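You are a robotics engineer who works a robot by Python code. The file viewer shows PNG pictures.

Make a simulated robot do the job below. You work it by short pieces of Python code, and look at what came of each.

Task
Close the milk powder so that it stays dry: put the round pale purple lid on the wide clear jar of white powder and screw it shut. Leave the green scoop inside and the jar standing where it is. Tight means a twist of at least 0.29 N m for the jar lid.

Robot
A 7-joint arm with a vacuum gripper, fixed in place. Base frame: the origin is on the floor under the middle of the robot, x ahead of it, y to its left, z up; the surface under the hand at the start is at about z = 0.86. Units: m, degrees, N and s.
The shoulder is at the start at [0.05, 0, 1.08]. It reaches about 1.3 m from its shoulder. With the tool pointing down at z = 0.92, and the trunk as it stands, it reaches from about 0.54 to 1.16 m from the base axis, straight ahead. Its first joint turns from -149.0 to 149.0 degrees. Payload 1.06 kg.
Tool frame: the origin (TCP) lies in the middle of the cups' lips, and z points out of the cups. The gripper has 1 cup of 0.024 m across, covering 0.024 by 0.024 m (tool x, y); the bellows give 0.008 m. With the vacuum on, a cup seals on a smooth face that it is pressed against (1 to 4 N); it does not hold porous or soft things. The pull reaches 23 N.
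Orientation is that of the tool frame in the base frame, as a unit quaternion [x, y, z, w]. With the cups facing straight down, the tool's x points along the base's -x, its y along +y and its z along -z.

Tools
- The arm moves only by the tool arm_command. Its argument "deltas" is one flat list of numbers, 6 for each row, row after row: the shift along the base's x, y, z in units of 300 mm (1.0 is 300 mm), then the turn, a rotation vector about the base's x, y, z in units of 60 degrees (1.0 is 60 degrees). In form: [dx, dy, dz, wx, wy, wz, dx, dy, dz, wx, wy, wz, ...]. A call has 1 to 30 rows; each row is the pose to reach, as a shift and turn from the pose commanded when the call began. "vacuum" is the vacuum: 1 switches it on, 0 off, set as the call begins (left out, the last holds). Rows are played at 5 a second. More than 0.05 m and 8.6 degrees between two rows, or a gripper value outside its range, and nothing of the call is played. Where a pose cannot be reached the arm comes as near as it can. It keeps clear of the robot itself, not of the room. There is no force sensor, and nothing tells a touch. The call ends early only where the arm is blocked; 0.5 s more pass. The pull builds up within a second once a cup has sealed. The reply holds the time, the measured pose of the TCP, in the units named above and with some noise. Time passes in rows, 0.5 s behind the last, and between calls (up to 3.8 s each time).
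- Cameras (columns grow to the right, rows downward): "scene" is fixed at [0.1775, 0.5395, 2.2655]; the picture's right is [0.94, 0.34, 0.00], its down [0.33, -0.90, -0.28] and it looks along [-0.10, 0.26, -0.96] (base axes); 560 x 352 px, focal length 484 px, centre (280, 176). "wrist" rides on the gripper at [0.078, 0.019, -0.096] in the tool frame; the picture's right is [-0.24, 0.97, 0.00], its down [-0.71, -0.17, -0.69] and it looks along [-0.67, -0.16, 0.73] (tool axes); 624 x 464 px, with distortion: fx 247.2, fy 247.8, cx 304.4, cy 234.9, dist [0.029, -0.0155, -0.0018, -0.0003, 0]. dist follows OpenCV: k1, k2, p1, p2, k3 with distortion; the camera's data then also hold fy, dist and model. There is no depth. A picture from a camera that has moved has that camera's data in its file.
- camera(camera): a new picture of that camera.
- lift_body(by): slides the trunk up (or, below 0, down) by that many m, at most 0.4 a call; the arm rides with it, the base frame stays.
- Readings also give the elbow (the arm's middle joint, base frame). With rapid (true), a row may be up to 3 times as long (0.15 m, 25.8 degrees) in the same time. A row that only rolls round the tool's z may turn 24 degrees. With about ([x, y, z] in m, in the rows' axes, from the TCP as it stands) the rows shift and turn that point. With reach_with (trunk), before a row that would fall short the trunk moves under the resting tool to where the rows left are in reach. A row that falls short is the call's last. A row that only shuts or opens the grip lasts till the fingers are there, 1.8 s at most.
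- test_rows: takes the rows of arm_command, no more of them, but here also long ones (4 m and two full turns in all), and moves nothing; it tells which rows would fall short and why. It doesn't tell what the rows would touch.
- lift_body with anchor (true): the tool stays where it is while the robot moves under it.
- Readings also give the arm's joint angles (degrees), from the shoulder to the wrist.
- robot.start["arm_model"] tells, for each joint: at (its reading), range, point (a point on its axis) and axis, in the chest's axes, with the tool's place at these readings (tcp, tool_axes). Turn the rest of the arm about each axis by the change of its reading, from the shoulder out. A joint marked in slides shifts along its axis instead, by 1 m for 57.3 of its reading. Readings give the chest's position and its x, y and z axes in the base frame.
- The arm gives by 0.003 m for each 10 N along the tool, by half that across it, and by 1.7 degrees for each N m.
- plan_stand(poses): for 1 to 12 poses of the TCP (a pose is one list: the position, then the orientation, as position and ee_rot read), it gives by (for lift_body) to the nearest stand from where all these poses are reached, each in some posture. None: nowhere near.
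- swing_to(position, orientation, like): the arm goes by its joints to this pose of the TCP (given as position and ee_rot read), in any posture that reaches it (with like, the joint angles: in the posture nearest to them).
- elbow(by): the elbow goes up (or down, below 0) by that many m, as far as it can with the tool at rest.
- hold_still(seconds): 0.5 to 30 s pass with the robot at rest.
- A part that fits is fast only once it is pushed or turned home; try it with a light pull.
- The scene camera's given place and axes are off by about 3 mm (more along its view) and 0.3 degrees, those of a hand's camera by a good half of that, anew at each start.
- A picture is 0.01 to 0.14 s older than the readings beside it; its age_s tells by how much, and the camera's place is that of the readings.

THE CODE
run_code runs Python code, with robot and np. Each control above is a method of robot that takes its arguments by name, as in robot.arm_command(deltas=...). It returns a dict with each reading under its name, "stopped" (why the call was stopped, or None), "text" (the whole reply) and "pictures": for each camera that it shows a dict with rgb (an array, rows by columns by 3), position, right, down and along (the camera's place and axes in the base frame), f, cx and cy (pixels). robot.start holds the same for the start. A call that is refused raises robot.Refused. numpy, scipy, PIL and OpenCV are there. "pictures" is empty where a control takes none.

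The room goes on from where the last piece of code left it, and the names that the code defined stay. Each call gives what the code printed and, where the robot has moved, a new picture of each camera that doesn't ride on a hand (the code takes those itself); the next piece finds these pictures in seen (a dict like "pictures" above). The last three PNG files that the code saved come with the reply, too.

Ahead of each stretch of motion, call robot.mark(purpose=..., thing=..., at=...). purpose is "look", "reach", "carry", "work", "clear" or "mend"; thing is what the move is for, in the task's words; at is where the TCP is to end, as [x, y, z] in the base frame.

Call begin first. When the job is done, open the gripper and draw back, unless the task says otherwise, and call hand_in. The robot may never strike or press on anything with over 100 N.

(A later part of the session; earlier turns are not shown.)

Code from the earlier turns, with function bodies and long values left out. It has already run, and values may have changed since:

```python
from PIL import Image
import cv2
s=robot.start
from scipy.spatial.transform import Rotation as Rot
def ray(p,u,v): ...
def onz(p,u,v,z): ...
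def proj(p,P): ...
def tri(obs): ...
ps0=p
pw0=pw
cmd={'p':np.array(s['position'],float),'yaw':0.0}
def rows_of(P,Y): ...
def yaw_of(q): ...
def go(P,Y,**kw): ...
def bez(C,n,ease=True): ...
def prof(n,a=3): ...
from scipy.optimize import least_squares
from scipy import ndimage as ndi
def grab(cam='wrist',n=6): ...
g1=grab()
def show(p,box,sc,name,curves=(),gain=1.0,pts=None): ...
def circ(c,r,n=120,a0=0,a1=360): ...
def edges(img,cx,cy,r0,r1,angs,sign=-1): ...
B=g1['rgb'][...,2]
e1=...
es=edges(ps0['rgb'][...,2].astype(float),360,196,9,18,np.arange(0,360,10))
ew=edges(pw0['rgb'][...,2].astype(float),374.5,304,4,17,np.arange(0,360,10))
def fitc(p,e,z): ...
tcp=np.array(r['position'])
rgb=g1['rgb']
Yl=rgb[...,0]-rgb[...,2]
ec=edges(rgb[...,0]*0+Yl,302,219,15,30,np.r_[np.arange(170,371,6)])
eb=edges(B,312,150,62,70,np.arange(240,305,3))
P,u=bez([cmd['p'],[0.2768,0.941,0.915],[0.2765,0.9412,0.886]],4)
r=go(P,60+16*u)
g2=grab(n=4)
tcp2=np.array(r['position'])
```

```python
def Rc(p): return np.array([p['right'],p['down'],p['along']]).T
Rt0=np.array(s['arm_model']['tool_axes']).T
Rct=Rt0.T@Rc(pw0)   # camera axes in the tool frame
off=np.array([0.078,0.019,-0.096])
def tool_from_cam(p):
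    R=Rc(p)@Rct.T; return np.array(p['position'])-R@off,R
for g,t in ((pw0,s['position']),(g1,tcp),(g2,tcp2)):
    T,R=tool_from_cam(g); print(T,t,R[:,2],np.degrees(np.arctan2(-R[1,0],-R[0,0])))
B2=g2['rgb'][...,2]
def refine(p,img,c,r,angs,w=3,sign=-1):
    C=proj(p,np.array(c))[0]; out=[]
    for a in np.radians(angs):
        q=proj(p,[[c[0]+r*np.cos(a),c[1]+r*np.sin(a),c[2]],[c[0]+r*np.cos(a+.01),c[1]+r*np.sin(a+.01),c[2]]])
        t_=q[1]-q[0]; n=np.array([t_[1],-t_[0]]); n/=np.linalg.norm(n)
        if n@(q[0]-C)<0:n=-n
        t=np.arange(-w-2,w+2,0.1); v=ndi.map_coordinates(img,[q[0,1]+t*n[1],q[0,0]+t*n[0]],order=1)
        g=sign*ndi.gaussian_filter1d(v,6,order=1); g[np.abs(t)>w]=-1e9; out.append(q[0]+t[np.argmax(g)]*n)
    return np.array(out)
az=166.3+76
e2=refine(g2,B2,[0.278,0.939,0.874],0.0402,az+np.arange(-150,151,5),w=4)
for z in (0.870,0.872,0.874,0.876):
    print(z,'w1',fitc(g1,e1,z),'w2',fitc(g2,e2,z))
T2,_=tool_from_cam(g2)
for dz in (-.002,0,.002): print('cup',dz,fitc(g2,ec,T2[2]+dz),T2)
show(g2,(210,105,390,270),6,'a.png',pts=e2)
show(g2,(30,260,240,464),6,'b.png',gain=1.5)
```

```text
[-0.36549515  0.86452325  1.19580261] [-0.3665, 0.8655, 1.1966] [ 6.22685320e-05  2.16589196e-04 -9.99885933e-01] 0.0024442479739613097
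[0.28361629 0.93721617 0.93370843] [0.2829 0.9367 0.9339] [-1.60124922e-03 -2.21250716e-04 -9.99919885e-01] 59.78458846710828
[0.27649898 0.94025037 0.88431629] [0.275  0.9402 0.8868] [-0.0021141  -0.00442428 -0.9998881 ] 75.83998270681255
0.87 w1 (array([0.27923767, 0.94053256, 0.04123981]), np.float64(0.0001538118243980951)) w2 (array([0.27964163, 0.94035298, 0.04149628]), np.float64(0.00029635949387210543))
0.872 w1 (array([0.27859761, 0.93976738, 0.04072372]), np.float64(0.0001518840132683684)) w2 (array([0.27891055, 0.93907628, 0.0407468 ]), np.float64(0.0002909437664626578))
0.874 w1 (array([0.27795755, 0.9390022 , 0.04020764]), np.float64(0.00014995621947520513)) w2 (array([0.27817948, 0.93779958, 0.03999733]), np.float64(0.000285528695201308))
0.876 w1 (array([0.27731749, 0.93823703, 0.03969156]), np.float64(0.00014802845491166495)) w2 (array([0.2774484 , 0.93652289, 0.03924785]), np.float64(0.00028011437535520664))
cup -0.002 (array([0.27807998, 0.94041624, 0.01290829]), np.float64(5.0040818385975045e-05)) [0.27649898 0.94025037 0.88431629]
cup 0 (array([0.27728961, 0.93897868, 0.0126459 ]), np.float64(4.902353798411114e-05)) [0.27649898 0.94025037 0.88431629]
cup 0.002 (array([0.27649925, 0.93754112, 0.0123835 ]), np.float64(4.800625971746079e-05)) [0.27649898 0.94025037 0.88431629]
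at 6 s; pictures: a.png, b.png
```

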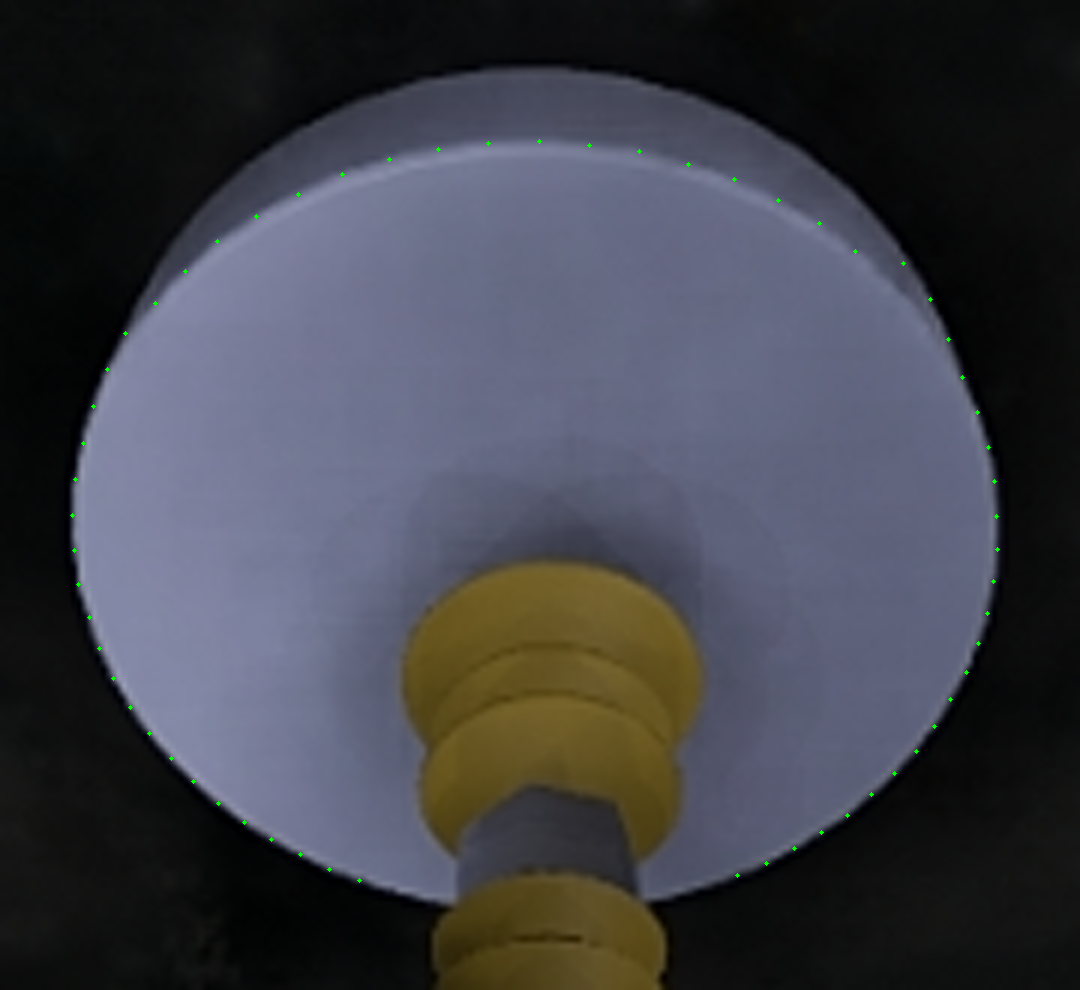

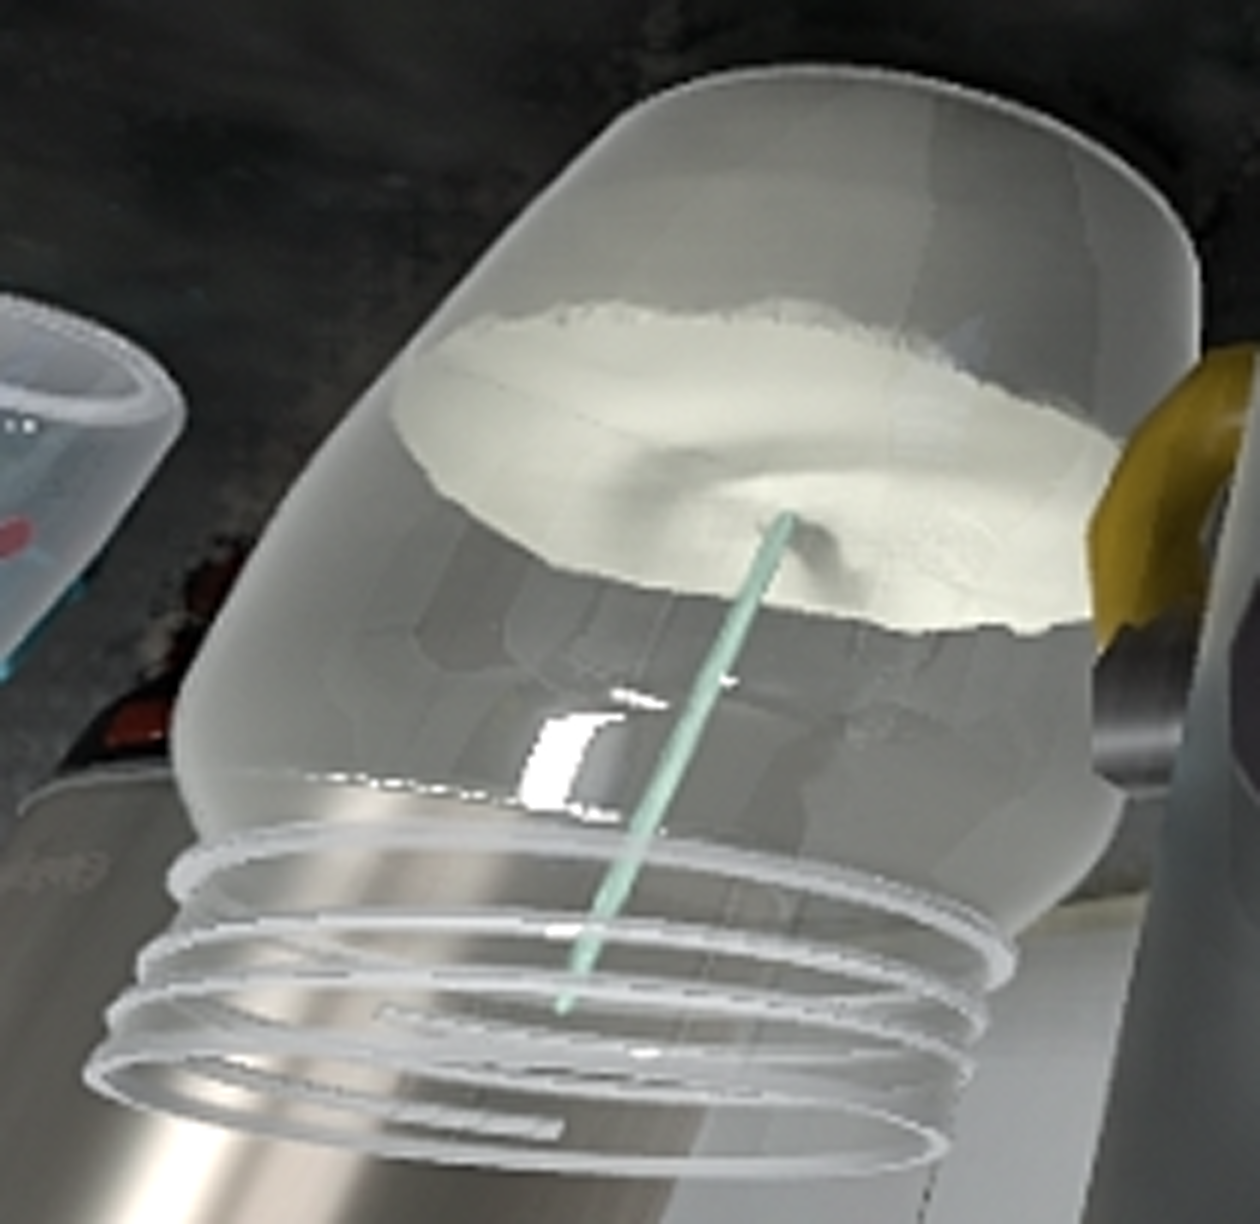

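```python
def unz(pts,x0,y0,sc): 
    a=np.array(pts,float); return np.c_[(a[:,0]+.5)/sc-.5+x0,(a[:,1]+.5)/sc-.5+y0]
j2=unz([(92,1078),(200,1114),(400,1145),(600,1163),(750,1170),(880,1162),(940,1143),(850,1110),(700,1085),(400,1052),(250,1045),(150,1052)],30,260,6)
j1=unz([(115,1035),(160,1090),(250,1140),(400,1183),(400,918),(300,925),(200,955),(140,995)],160,235,8)
def dist2curve(p,e,c,r):
    q=proj(p,circ(c,r,1440)); d=np.linalg.norm(e[:,None]-q[None],axis=2); i=d.argmin(1)
    t=q[(i+1)%1439]-q[i-1]; t/=np.linalg.norm(t,axis=1)[:,None]; v=e-q[i]; return v[:,0]*t[:,1]-v[:,1]*t[:,0]
f=least_squares(lambda x:np.r_[dist2curve(g1,j1,x[:3],x[3]),dist2curve(g2,j2,x[:3],x[3])],[.42,.987,.955,.036],x_scale=1e-3,diff_step=1e-4)
print(f.x,np.round(f.fun,2))
J=f.x
show(g2,(30,380,220,464),8,'a.png',gain=1.5,curves=[proj(g2,circ(J[:3],J[3]))])
show(g1,(160,310,240,400),10,'b.png',gain=1.4,curves=[proj(g1,circ(J[:3],J[3]))])
gs=grab('scene',6)
show(gs,(390,170,440,218),20,'c.png',curves=[proj(gs,circ(J[:3]+[0.004,0.003,0],J[3],60))])
```

```text
[0.42208454 0.98754296 0.95849273 0.03624478] [ 0.85  1.    0.28 -0.52 -0.5  -0.44  0.6   1.62 -1.83  0.27  0.93  0.82
  0.2   0.19 -0.43  1.07  1.09 -0.12 -0.69 -0.35]
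cam pos std [0. 0. 0.] mean [0.1775 0.5395 2.2655] ['stopped', 'text', 'taken', 'pictures']
at 6 s; pictures: a.png, b.png, c.png
```

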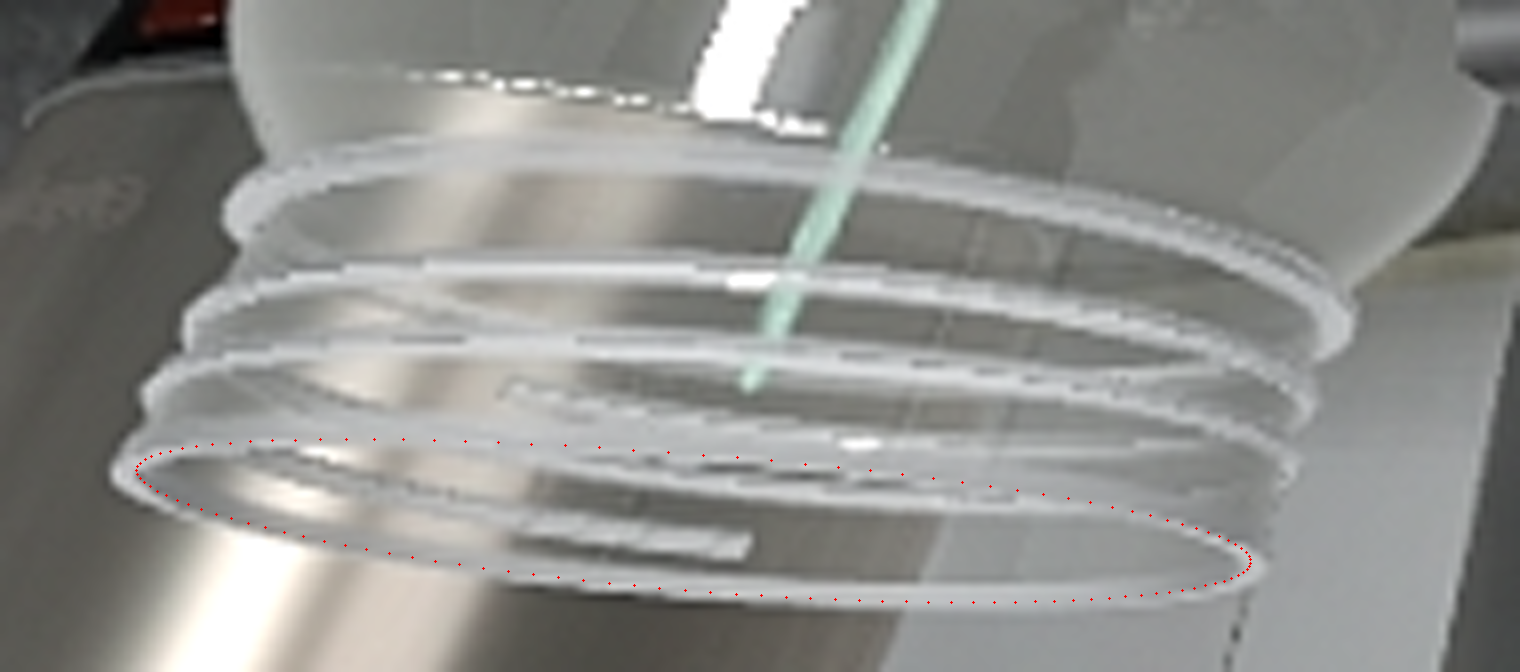

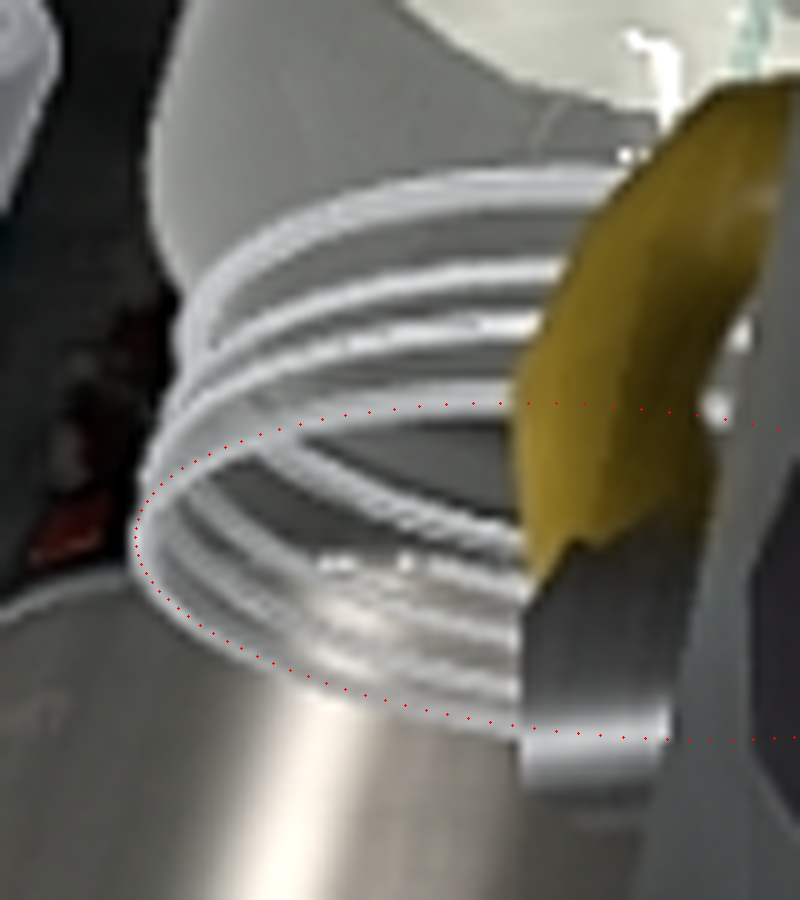

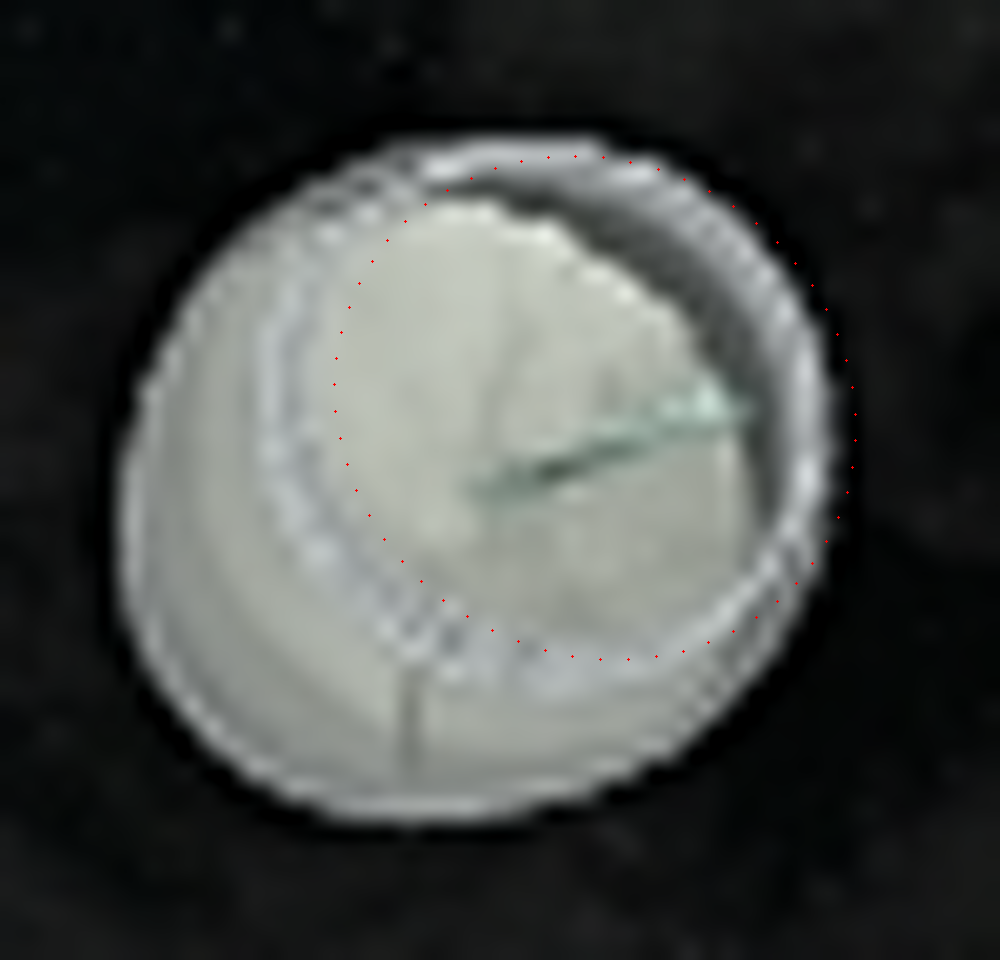

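```python
P=[[0.2771,0.9408,0.879],[0.2773,0.9407,0.873],[0.2773,0.9407,0.870],[0.2773,0.9407,0.870],[0.2773,0.9407,0.870]]
r=go(P,[76]*5,vacuum=1)
g3=grab(n=4); print(tool_from_cam(g3))
e3=refine(g3,g3['rgb'][...,2],[0.278,0.9385,0.8735],0.0402,az+np.arange(-140,141,5),w=5)
for z in (0.872,0.874,0.876): print(z,fitc(g3,e3,z))
show(g3,(190,110,420,310),5,'a.png',pts=e3)
show(g3,(0,260,240,464),5,'b.png',gain=1.5)
```

```text
time: 6.8
position: [0.2776, 0.9405, 0.875]
ee_rot: [-0.615, 0.789, 0.0, 0.001]
joint angles: [-76.4, 89.2, 14.0, 14.0, 0.0, -89.3, 0.4]
elbow: [0.2572, 0.8431, 1.0671]
joints allow a turn about the tool's z of: [170.0, -170.0]
trunk travel left (down, up): [-0.575, 0.135]
chest position: [0.0003, -0.0015, 1.0804]
chest axes: [[1.0, -0.0004, 0.0001], [0.0004, 1.0, 0.0008], [-0.0001, -0.0008, 1.0]]
stopped: None  cmd {'p': array([0.2773, 0.9407, 0.87  ]), 'yaw': 76.0} yaw meas 75.87058202017529
cam pos std [0. 0. 0.] mean [0.2423 0.87   0.97  ] ['stopped', 'text', 'taken', 'pictures']
(array([0.27986958, 0.94083642, 0.87391998]), array([[-0.24386644, -0.96983673,  0.00126149],
       [-0.96976731,  0.24385122, -0.00179438],
       [ 0.00144625, -0.00164291, -0.99998363]]))
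0.872 (array([0.2801565 , 0.94001282, 0.04097659]), np.float64(0.000687377306856308))
0.874 (array([0.27938315, 0.9385831 , 0.04014086]), np.float64(0.0006731702504705683))
0.876 (array([0.27860979, 0.93715339, 0.03930512]), np.float64(0.0006589639890111207))
at 7 s; pictures: scene, a.png, b.png
```

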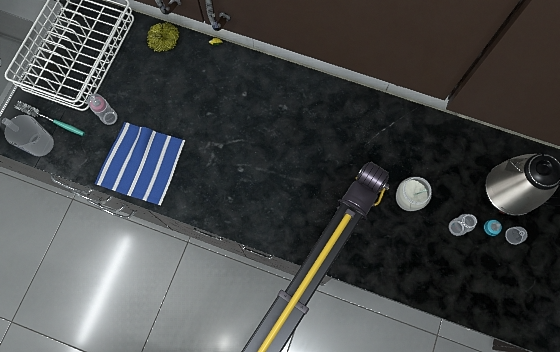

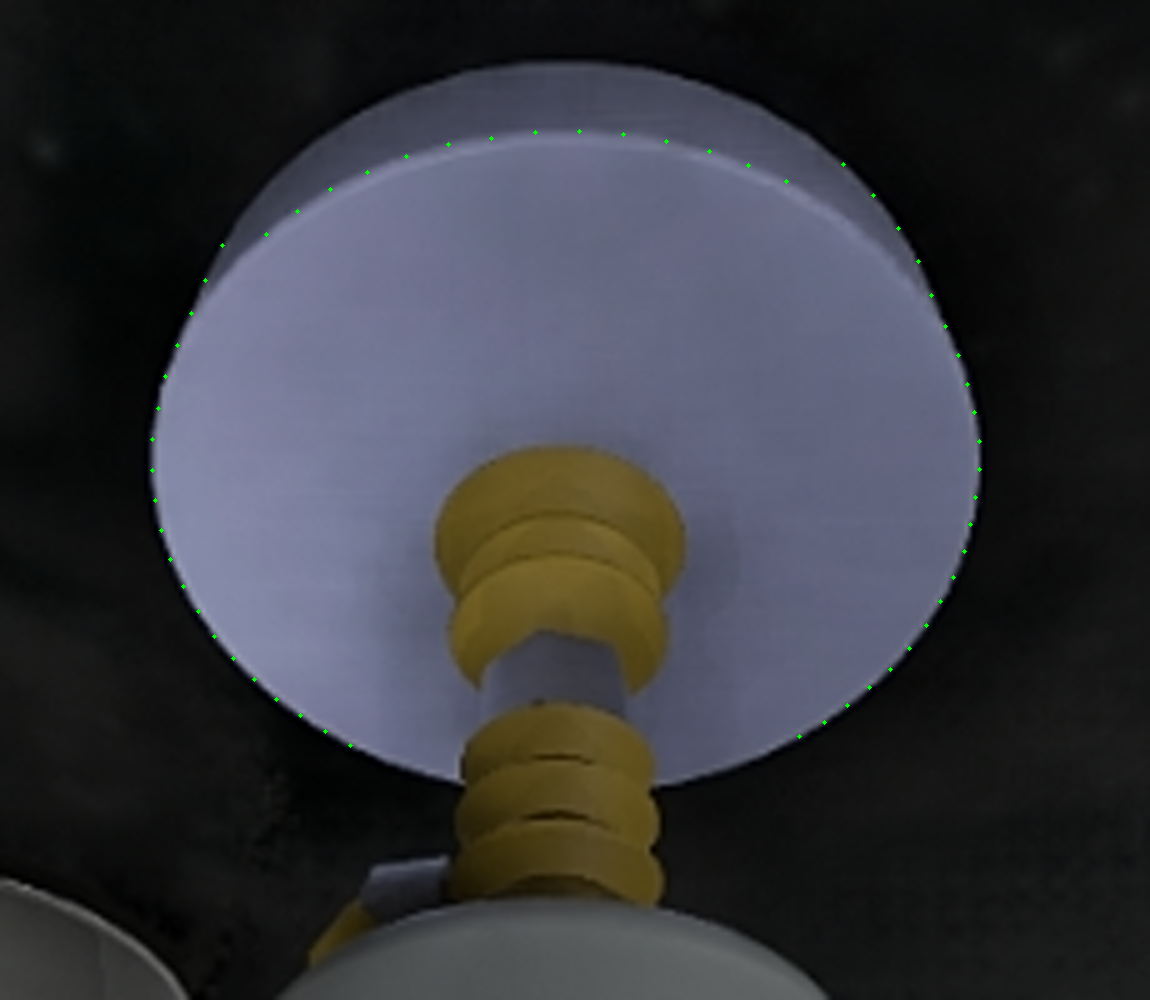

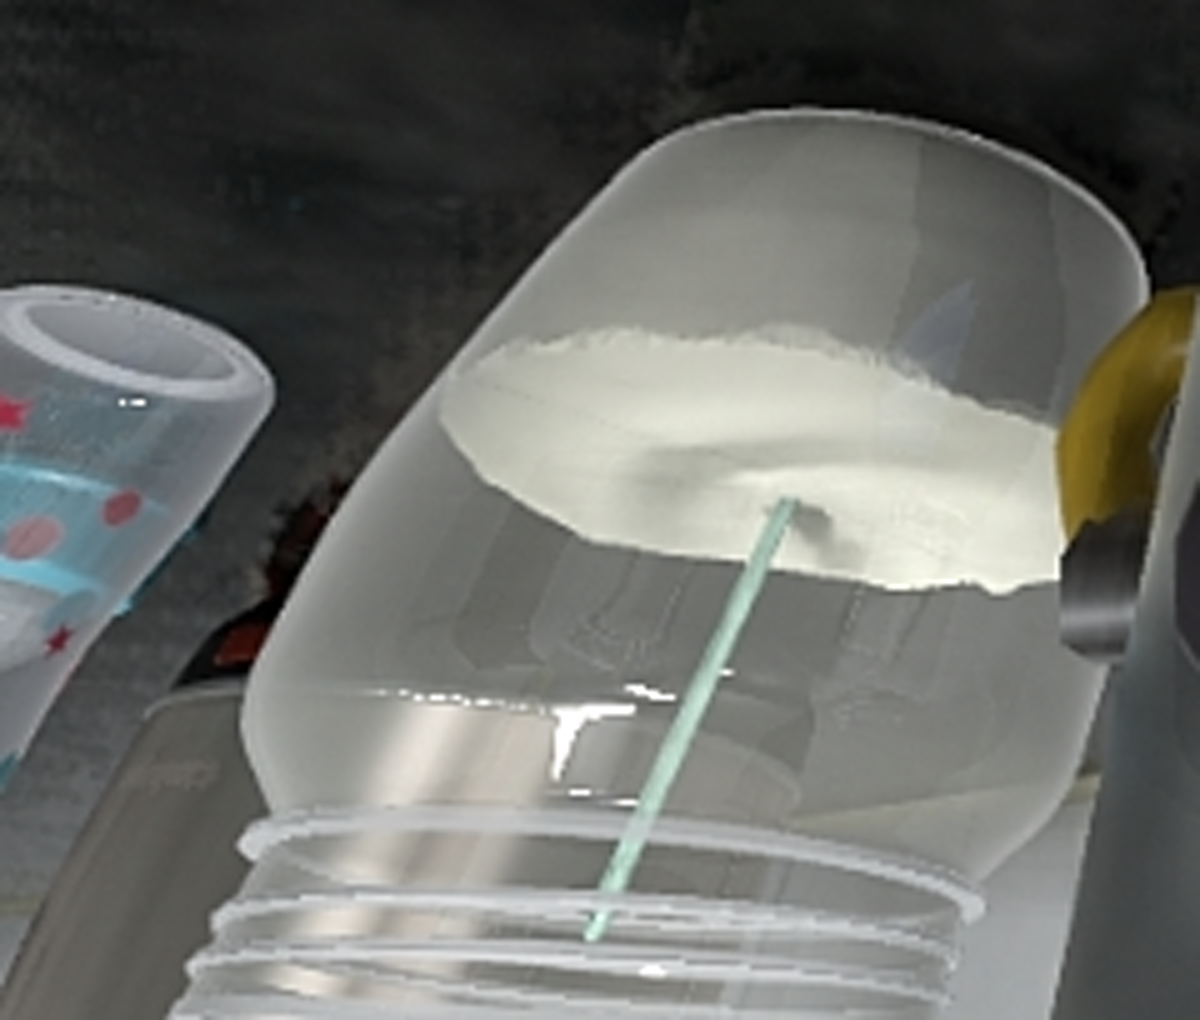

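```python
P,u=bez([cmd['p'],[0.277,0.9407,0.99],[0.31,0.951,1.035],[0.418,0.9858,0.997]],22)
uy=np.r_[0,prof(21,2)]
Y=76+160*uy
print(np.abs(np.diff(np.r_[76,Y])).max())
for p_ in P: 
    d=np.hypot(p_[0]-.418,p_[1]-.986)
    if d<0.095: assert p_[2]-0.015>0.958+0.018,p_
t=robot.test_rows(deltas=rows_of(P,Y)); print(t['text'])
if 'every row' in t['text']:
    robot.mark(purpose='carry',thing='round pale purple lid',at=[0.418,0.986,0.968])
    r=go(P,Y)
    g4=grab(n=4); print(tool_from_cam(g4))
    Image.fromarray(g4['rgb'].astype(np.uint8)).resize((1560,1160),Image.BICUBIC).save('a.png')
```

```text
8.0
every row is in reach
time: 11.7
position: [0.4178, 0.9847, 0.9964]
ee_rot: [0.882, 0.472, 0.0, 0.002]
joint angles: [-69.5, 96.0, 16.5, 16.5, -0.2, -96.1, -166.7]
elbow: [0.3843, 0.8944, 1.1786]
joints allow a turn about the tool's z of: [330.0, 0.0]
trunk travel left (down, up): [-0.575, 0.135]
chest position: [-0.0001, 0.0004, 1.0782]
chest axes: [[1.0, 0.0, 0.0001], [0.0, 1.0, -0.0001], [-0.0001, 0.0001, 1.0]]
stopped: None  cmd {'p': array([0.418 , 0.9858, 0.997 ]), 'yaw': 236.0} yaw meas -123.69349754377305
cam pos std [0. 0. 0.] mean [0.4794 1.0398 1.0916] ['stopped', 'text', 'taken', 'pictures']
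(array([0.4204323 , 0.98541725, 0.99554315]), array([[ 5.57800410e-01,  8.29996196e-01,  3.23600936e-03],
       [ 8.30073320e-01, -5.57706456e-01, -2.43176138e-03],
       [-1.42550000e-04,  4.04323172e-03, -9.99907831e-01]]))
at 12 s; pictures: scene, a.png
```

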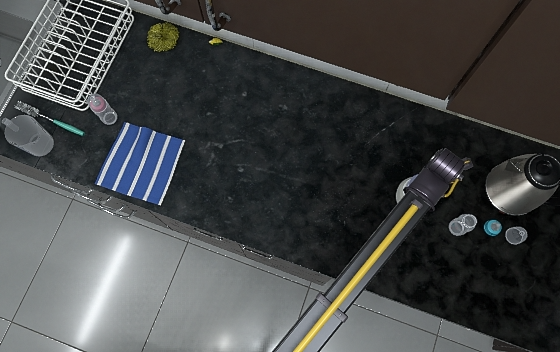

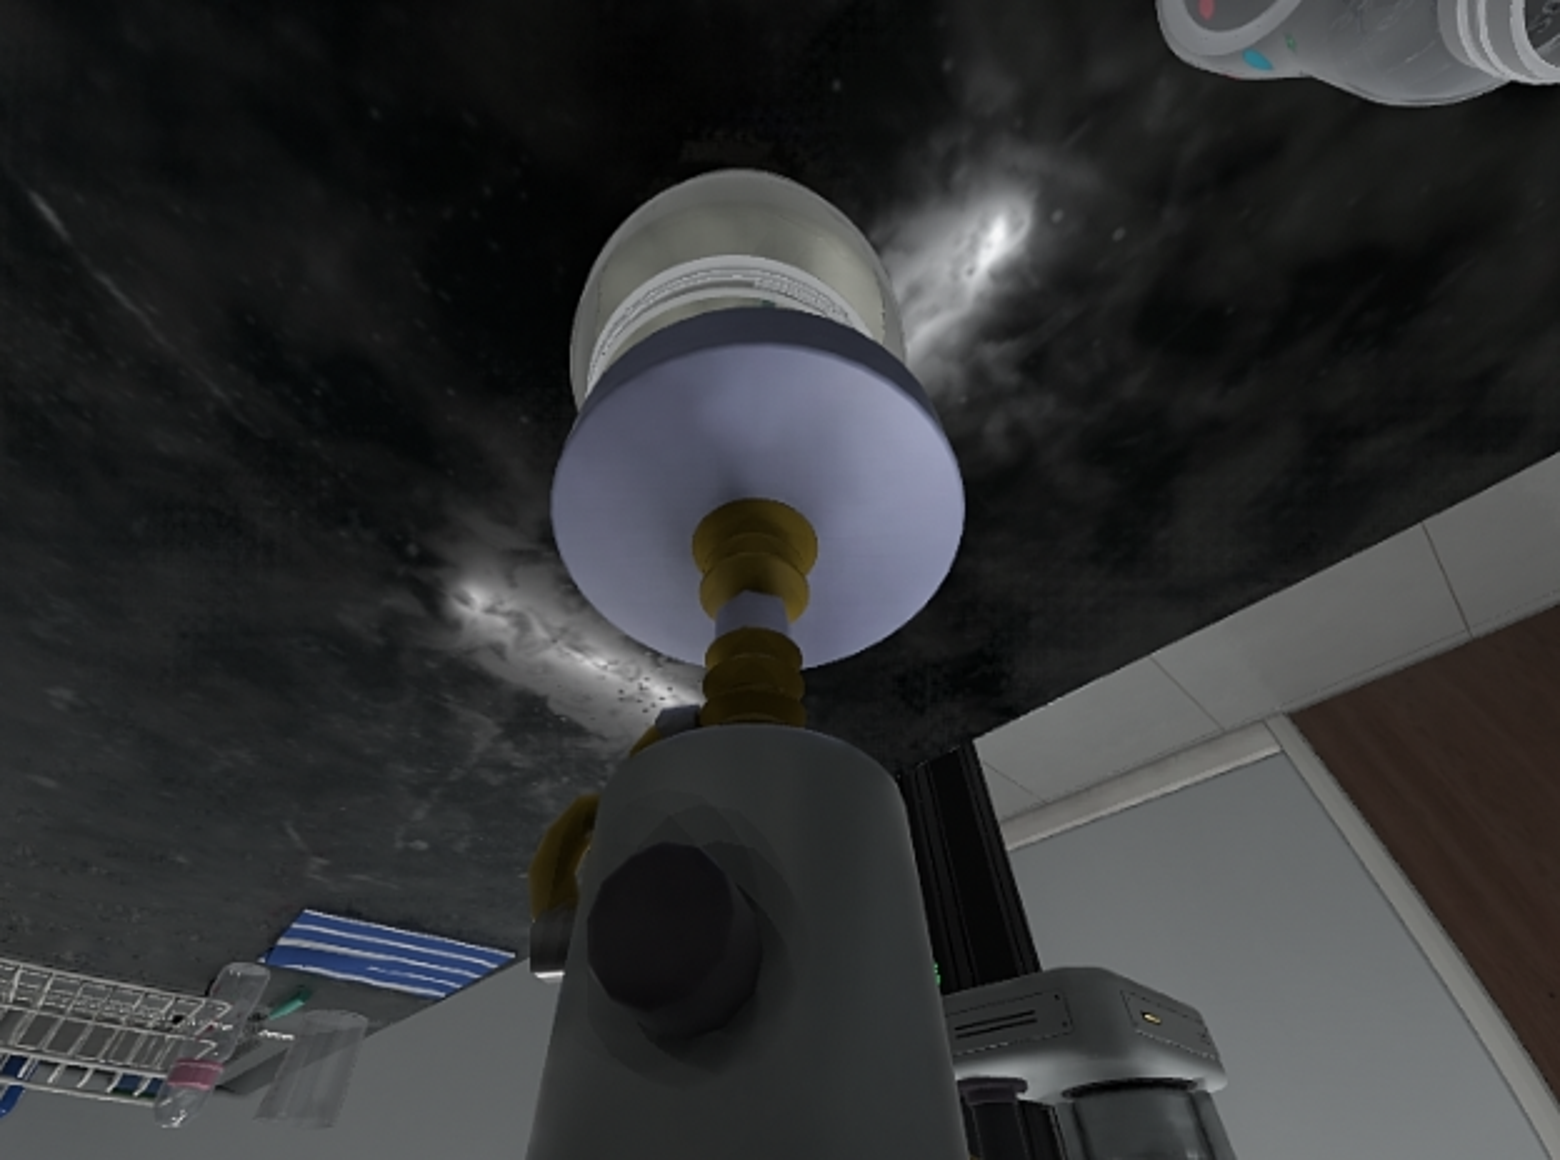

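```python
T4,R4=tool_from_cam(g4)
az=166.3+236
e4=refine(g4,g4['rgb'][...,2],T4+[0,0,0],0.0402,az+np.r_[np.arange(-140,-60,5),np.arange(-30,31,5),np.arange(65,141,5)],w=5)
for dz in (-.001,0,.001): print(dz,fitc(g4,e4,T4[2]+dz),'cup',fitc(g4,ec,T4[2]+dz))
show(g4,(215,55,395,190),8,'a.png',gain=1.5,pts=e4)
show(g4,(215,55,395,190),8,'b.png',gain=1.5,curves=[proj(g4,circ([0.418,0.9858,0.958],0.0355)),proj(g4,circ([0.418,0.9858,0.86],0.041))])
```

```text
-0.001 (array([0.42075134, 0.98637877, 0.04044036]), np.float64(0.00013837434201328987)) cup (array([0.4195276 , 0.98636541, 0.01277259]), np.float64(5.1129487926242586e-05))
0 (array([0.42135552, 0.98692923, 0.04002372]), np.float64(0.00013694544536987525)) cup (array([0.42014448, 0.98691596, 0.01264099]), np.float64(5.060268101992175e-05))
0.001 (array([0.42195971, 0.98747968, 0.03960709]), np.float64(0.00013551663271873097)) cup (array([0.42076136, 0.98746651, 0.0125094 ]), np.float64(5.0075874534637427e-05))
at 12 s; pictures: a.png, b.png
```

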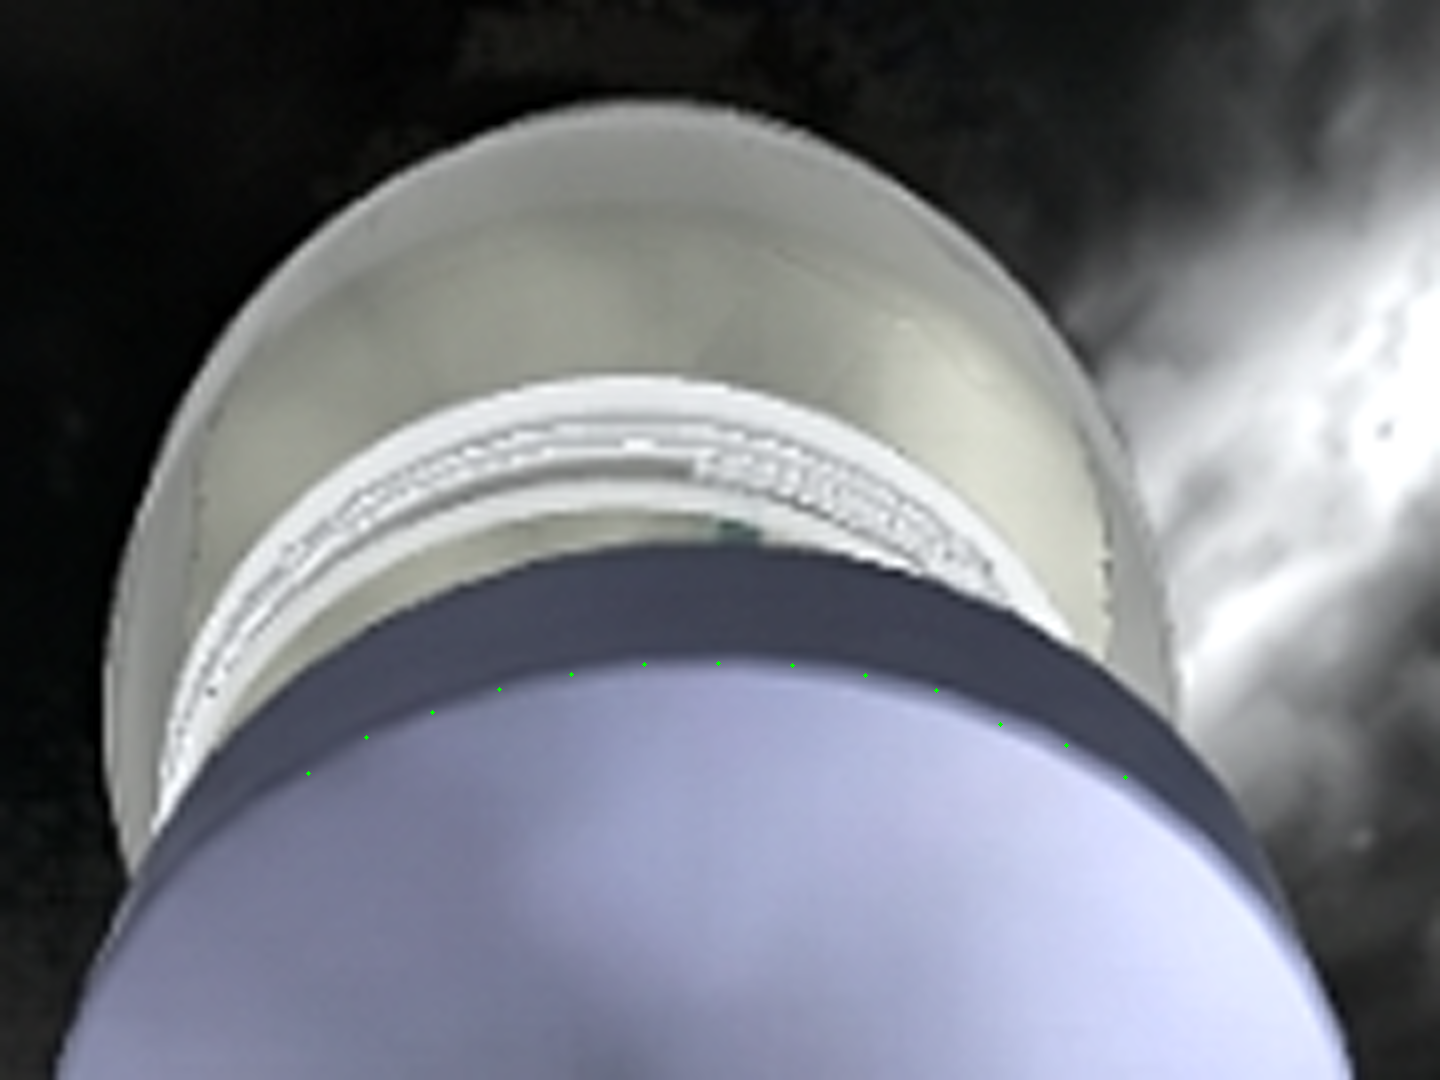

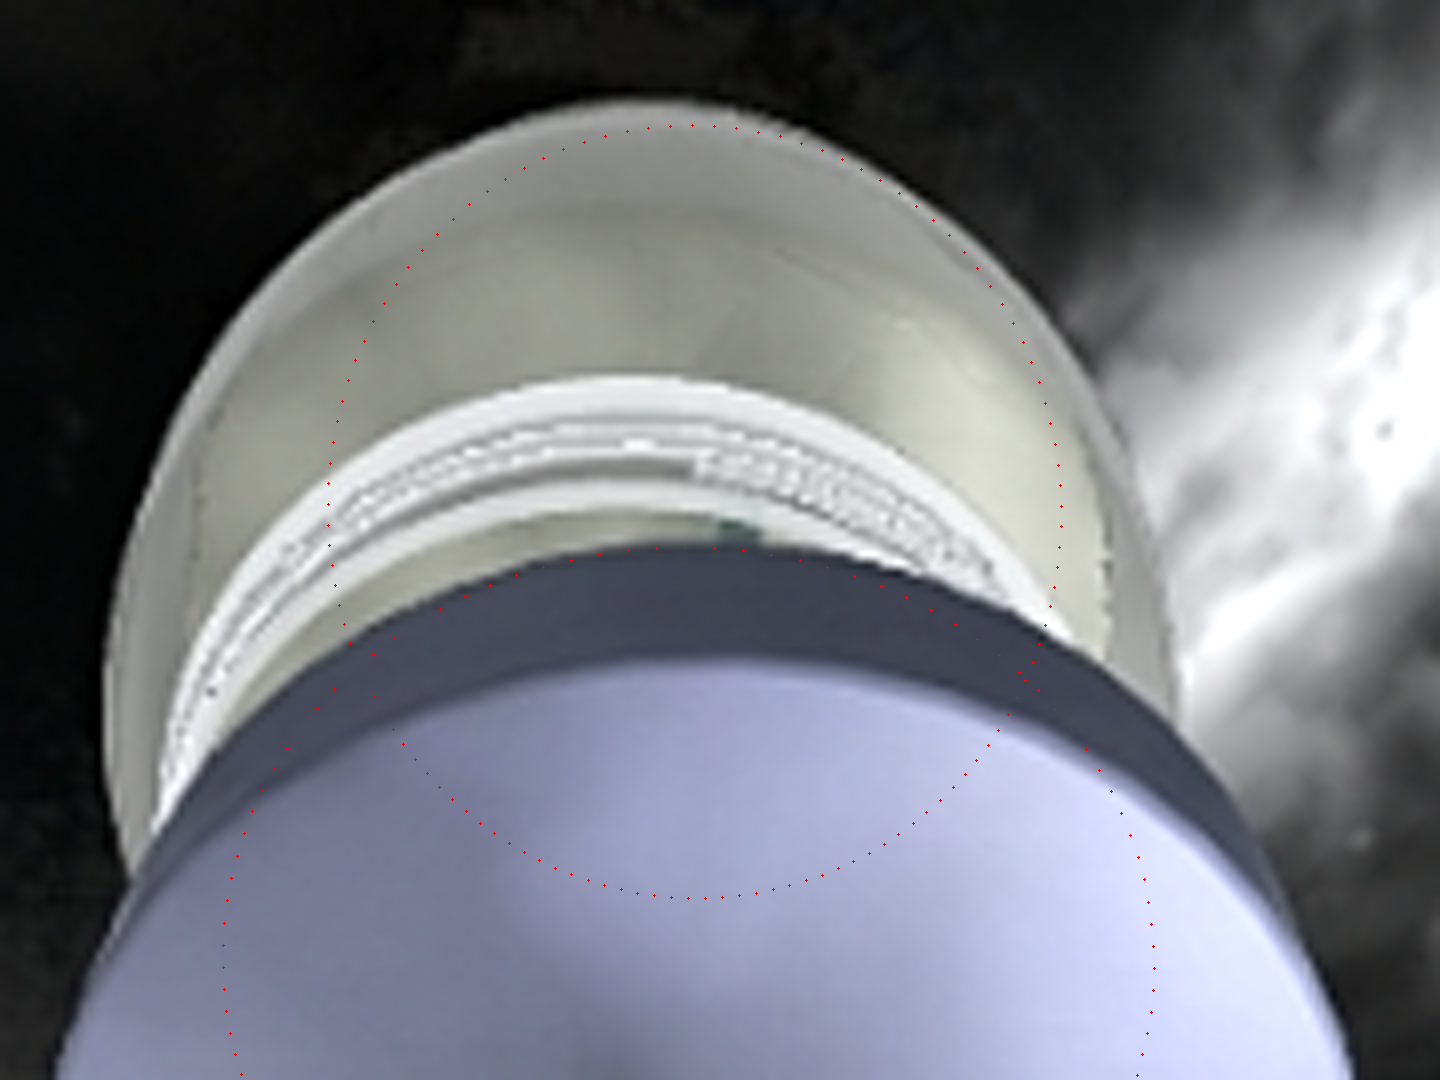

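```python
j4=unz([(620,492),(500,504),(400,540),(300,611),(230,700),(740,503),(850,545)],215,55,8)
c4=unz([(630,375),(500,391),(400,430),(300,497),(220,592),(170,705),(155,800),(760,393),(880,443),(980,525),(1060,622)],215,55,8)
c2=unz([(222,212),(400,140),(600,130),(900,152),(1100,190),(1250,240),(1357,320)],30,380,8)
c1=unz([(175,340),(250,250),(400,185),(600,165)],160,310,10)
js=unz([(810,430),(795,530),(740,600),(620,655),(520,640),(400,570),(305,400),(330,260),(420,175),(540,150),(660,190),(770,290)],390,170,20)
def pert(p,m,e):
    q=dict(p); R=Rc(p); R2=Rot.from_rotvec(e[3:]).as_matrix()@R@Rot.from_rotvec(m[3:]).as_matrix()
    q['position']=np.array(p['position'])+R@m[:3]+e[:3]; q['right'],q['down'],q['along']=R2.T; return q
def d2c(p,e,Cw,rho=0):
    q=proj(p,Cw); d=np.linalg.norm(e[:,None]-q[None],axis=2); i=d.argmin(1); n=len(q)-1
    t=q[(i+1)%n]-q[(i-1)%n]; t/=np.linalg.norm(t,axis=1)[:,None]; v=e-q[i]; nn=np.c_[t[:,1],-t[:,0]]
    sg=np.sign(np.sum(nn*(q[i]-q.mean(0)),1)); dd=np.sum(v*nn,1)*sg
    dep=(Cw[i]-p['position'])@p['along']
    return dd-rho*p['f']/dep
def clean(p,e,z):
    x,_=fitc(p,e,z); Q=np.array([onz(p,u,v,z) for u,v in e]); return e[np.abs(np.hypot(Q[:,0]-x[0],Q[:,1]-x[1])-x[2])<4e-4]
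E1,E2,E3,E4=clean(g1,e1,.874),clean(g2,e2,.874),clean(g3,e3,.874),clean(g4,e4,T4[2])
camT=dict(position=off,right=Rct[:,0],down=Rct[:,1],along=Rct[:,2],f=g1['f'],fy=g1['fy'],cx=g1['cx'],cy=g1['cy'],dist=g1['dist'])
N=720
def res(x):
    x=x*1e-3
    jx,jy,jz,jr,cz,cr,rho,lx,ly,lz,lr,cupr,cupz,hx,hy,hz=x[:16]; m=x[16:22]; E=x[22:46].reshape(4,6); S=x[46:52]
    G=[pert(g,m,e) for g,e in zip((g1,g2,g3,g4),E)]; sc=pert(gs,np.zeros(6),S); ct=pert(camT,m,np.zeros(6))
    rim=circ([jx,jy,jz],jr,N); col=circ([jx,jy,cz],cr,N); lid=circ([lx,ly,lz],lr,N)
    o=[d2c(G[0],j1,rim)/.6,d2c(G[1],j2,rim)/.6,d2c(G[3],j4,rim)/.5,d2c(sc,js,rim)/.5,
       d2c(G[0],c1,col,rho)/.7,d2c(G[1],c2,col,rho)/.7,d2c(G[3],c4,col,rho)/.5,
       d2c(G[0],E1,lid)/.6,d2c(G[1],E2,lid)/.6,d2c(G[2],E3,lid)/.6,d2c(sc,es,lid)/.5,
       d2c(ct,ec,circ([0,0,cupz],cupr,N))/.5,d2c(ct,E4,circ([hx,hy,hz],lr,N))/.6,
       m[:3]/.0017,m[3:]/.003,E[:,:3].ravel()/.001,E[:,3:].ravel()/.003,S[:3]/.004,S[3:]/.005,
       [(cupz+.0003)/.0005,(hz-.0005)/.0005,(rho-.001)/.0005]]
    return np.concatenate(o)
x0=np.r_[.42,.99,.958,.0355,.943,.037,.001,.277,.94,.874,.04,.0125,0,0,0,0,np.zeros(36)]*1e3
def jac(x):
    r0=res(x); return np.array([(res(x+np.eye(len(x))[i]*.02)-r0)/.02 for i in range(len(x))]).T
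fb=least_squares(res,x0,jac=jac,max_nfev=25)
X=fb.x; sd=np.sqrt(np.diag(np.linalg.inv(fb.jac.T@fb.jac)))
for n_,a,b in zip('jx jy jz jr cz cr rho lx ly lz lr cupr cupz hx hy hz'.split(),X,sd): print(n_,round(a,2),round(b,2))
print('mount',X[16:22].round(2)); print(X[22:46].reshape(4,6).round(2)); print(X[46:].round(2), fb.cost,len(fb.fun))
mount=X[16:22]*1e-3
G4=pert(g4,mount,X[40:46]*1e-3); ct=pert(camT,mount,np.zeros(6))
Rw=Rc(G4)@Rc(ct).T; Tw=G4['position']-Rw@ct['position']
print('tool now',Tw,Rw[:,2],'lid centre now',Tw+Rw@(X[13:16]*1e-3), 'cmd',cmd)
show(g4,(215,55,395,190),8,'b.png',gain=1.5,curves=[proj(G4,circ(X[:3]*1e-3,X[3]*1e-3)),proj(G4,circ(X[[0,1,4]]*1e-3,X[5]*1e-3))])
```

```text
jx 417.54 0.71
jy 987.88 0.67
jz 959.14 0.8
jr 35.88 0.19
cz 944.59 0.81
cr 37.44 0.44
rho 1.3 0.43
lx 278.24 0.58
ly 940.84 0.63
lz 872.92 0.76
lr 40.34 0.22
cupr 12.57 0.11
cupz -0.45 0.45
hx -0.25 0.45
hy 0.7 0.15
hz 0.65 0.44
mount [ 0.95  0.71  0.82 -1.33  2.78 -0.37]
[[ 0.41 -0.18 -0.51 -0.04  1.77 -1.62]
 [ 0.18  0.67 -0.3  -0.23 -3.29  3.33]
 [-0.58  0.11 -0.47 -0.01  1.59  0.41]
 [-0.01 -0.69  1.2  -1.51 -0.63  0.39]]
[-0.59 -0.15 -0.87  0.03  2.85 -2.43] 42.9160117400914 398
tool now [0.4205038  0.98455941 0.99679069] [ 0.00386999 -0.00393881 -0.99990078] lid centre now [0.42094794 0.98395622 0.99614293] cmd {'p': array([0.418 , 0.9858, 0.997 ]), 'yaw': 236.0}
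at 12 s; pictures: b.png
```

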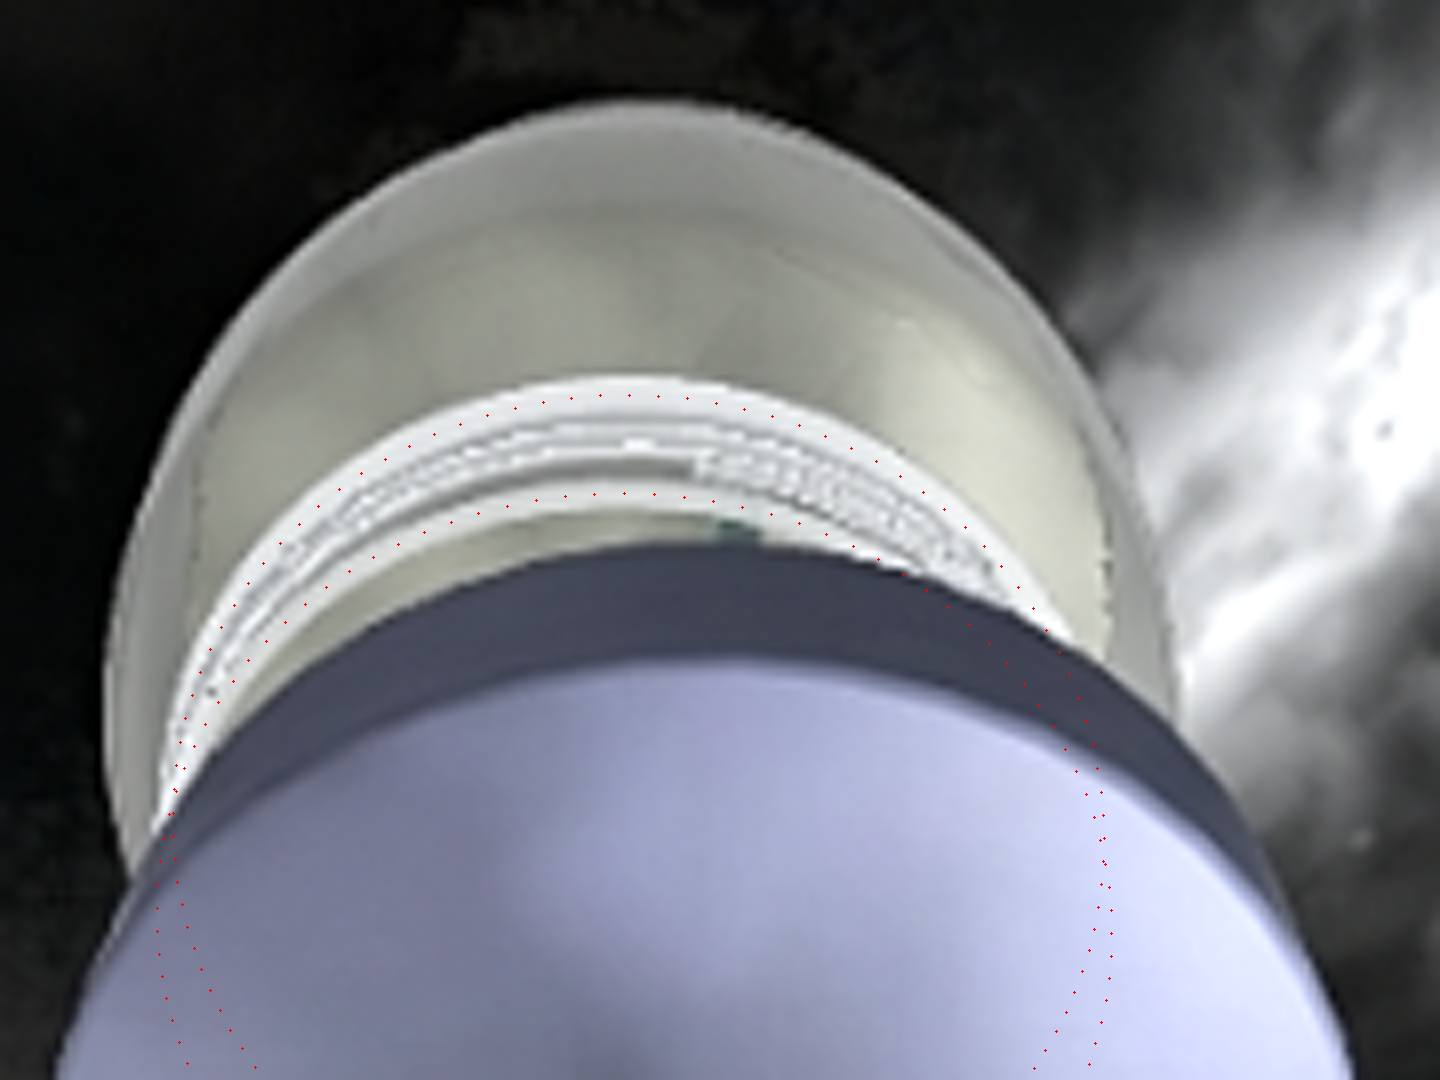

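```python
P=[[0.4168,0.9875,0.992],[0.4157,0.9890,0.984],[0.4153,0.9893,0.979]]
r=go(P,[236]*3)
g5=grab(n=4); print(tool_from_cam(g5))
G5=pert(g5,mount,np.zeros(6))
show(g5,(205,55,405,230),7,'a.png',gain=1.5)
show(g5,(205,55,405,230),7,'b.png',gain=1.5,curves=[proj(G5,circ(X[:3]*1e-3,X[3]*1e-3)),proj(G5,circ(X[[0,1,4]]*1e-3,X[5]*1e-3))])
```

```text
time: 12.8
position: [0.4156, 0.9889, 0.9783]
ee_rot: [0.883, 0.47, 0.0, 0.002]
joint angles: [-69.7, 95.0, 16.6, 16.6, -0.2, -95.1, -166.3]
elbow: [0.3811, 0.8947, 1.1625]
joints allow a turn about the tool's z of: [330.0, 0.0]
trunk travel left (down, up): [-0.575, 0.135]
chest position: [-0.0, 0.0004, 1.0782]
chest axes: [[1.0, 0.0, 0.0], [0.0, 1.0, -0.0001], [0.0, 0.0001, 1.0]]
stopped: None  cmd {'p': array([0.4153, 0.9893, 0.979 ]), 'yaw': 236.0} yaw meas -123.94955788085562
cam pos std [0. 0. 0.] mean [0.4758 1.0436 1.0744] ['stopped', 'text', 'taken', 'pictures']
(array([0.41667534, 0.98947764, 0.97829637]), array([[ 5.59514290e-01,  8.28866689e-01,  2.77003344e-03],
       [ 8.28789790e-01, -5.59456251e-01, -1.10864129e-03],
       [ 7.12200000e-04,  2.91218500e-03, -9.99924458e-01]]))
at 13 s; pictures: scene, a.png, b.png
```

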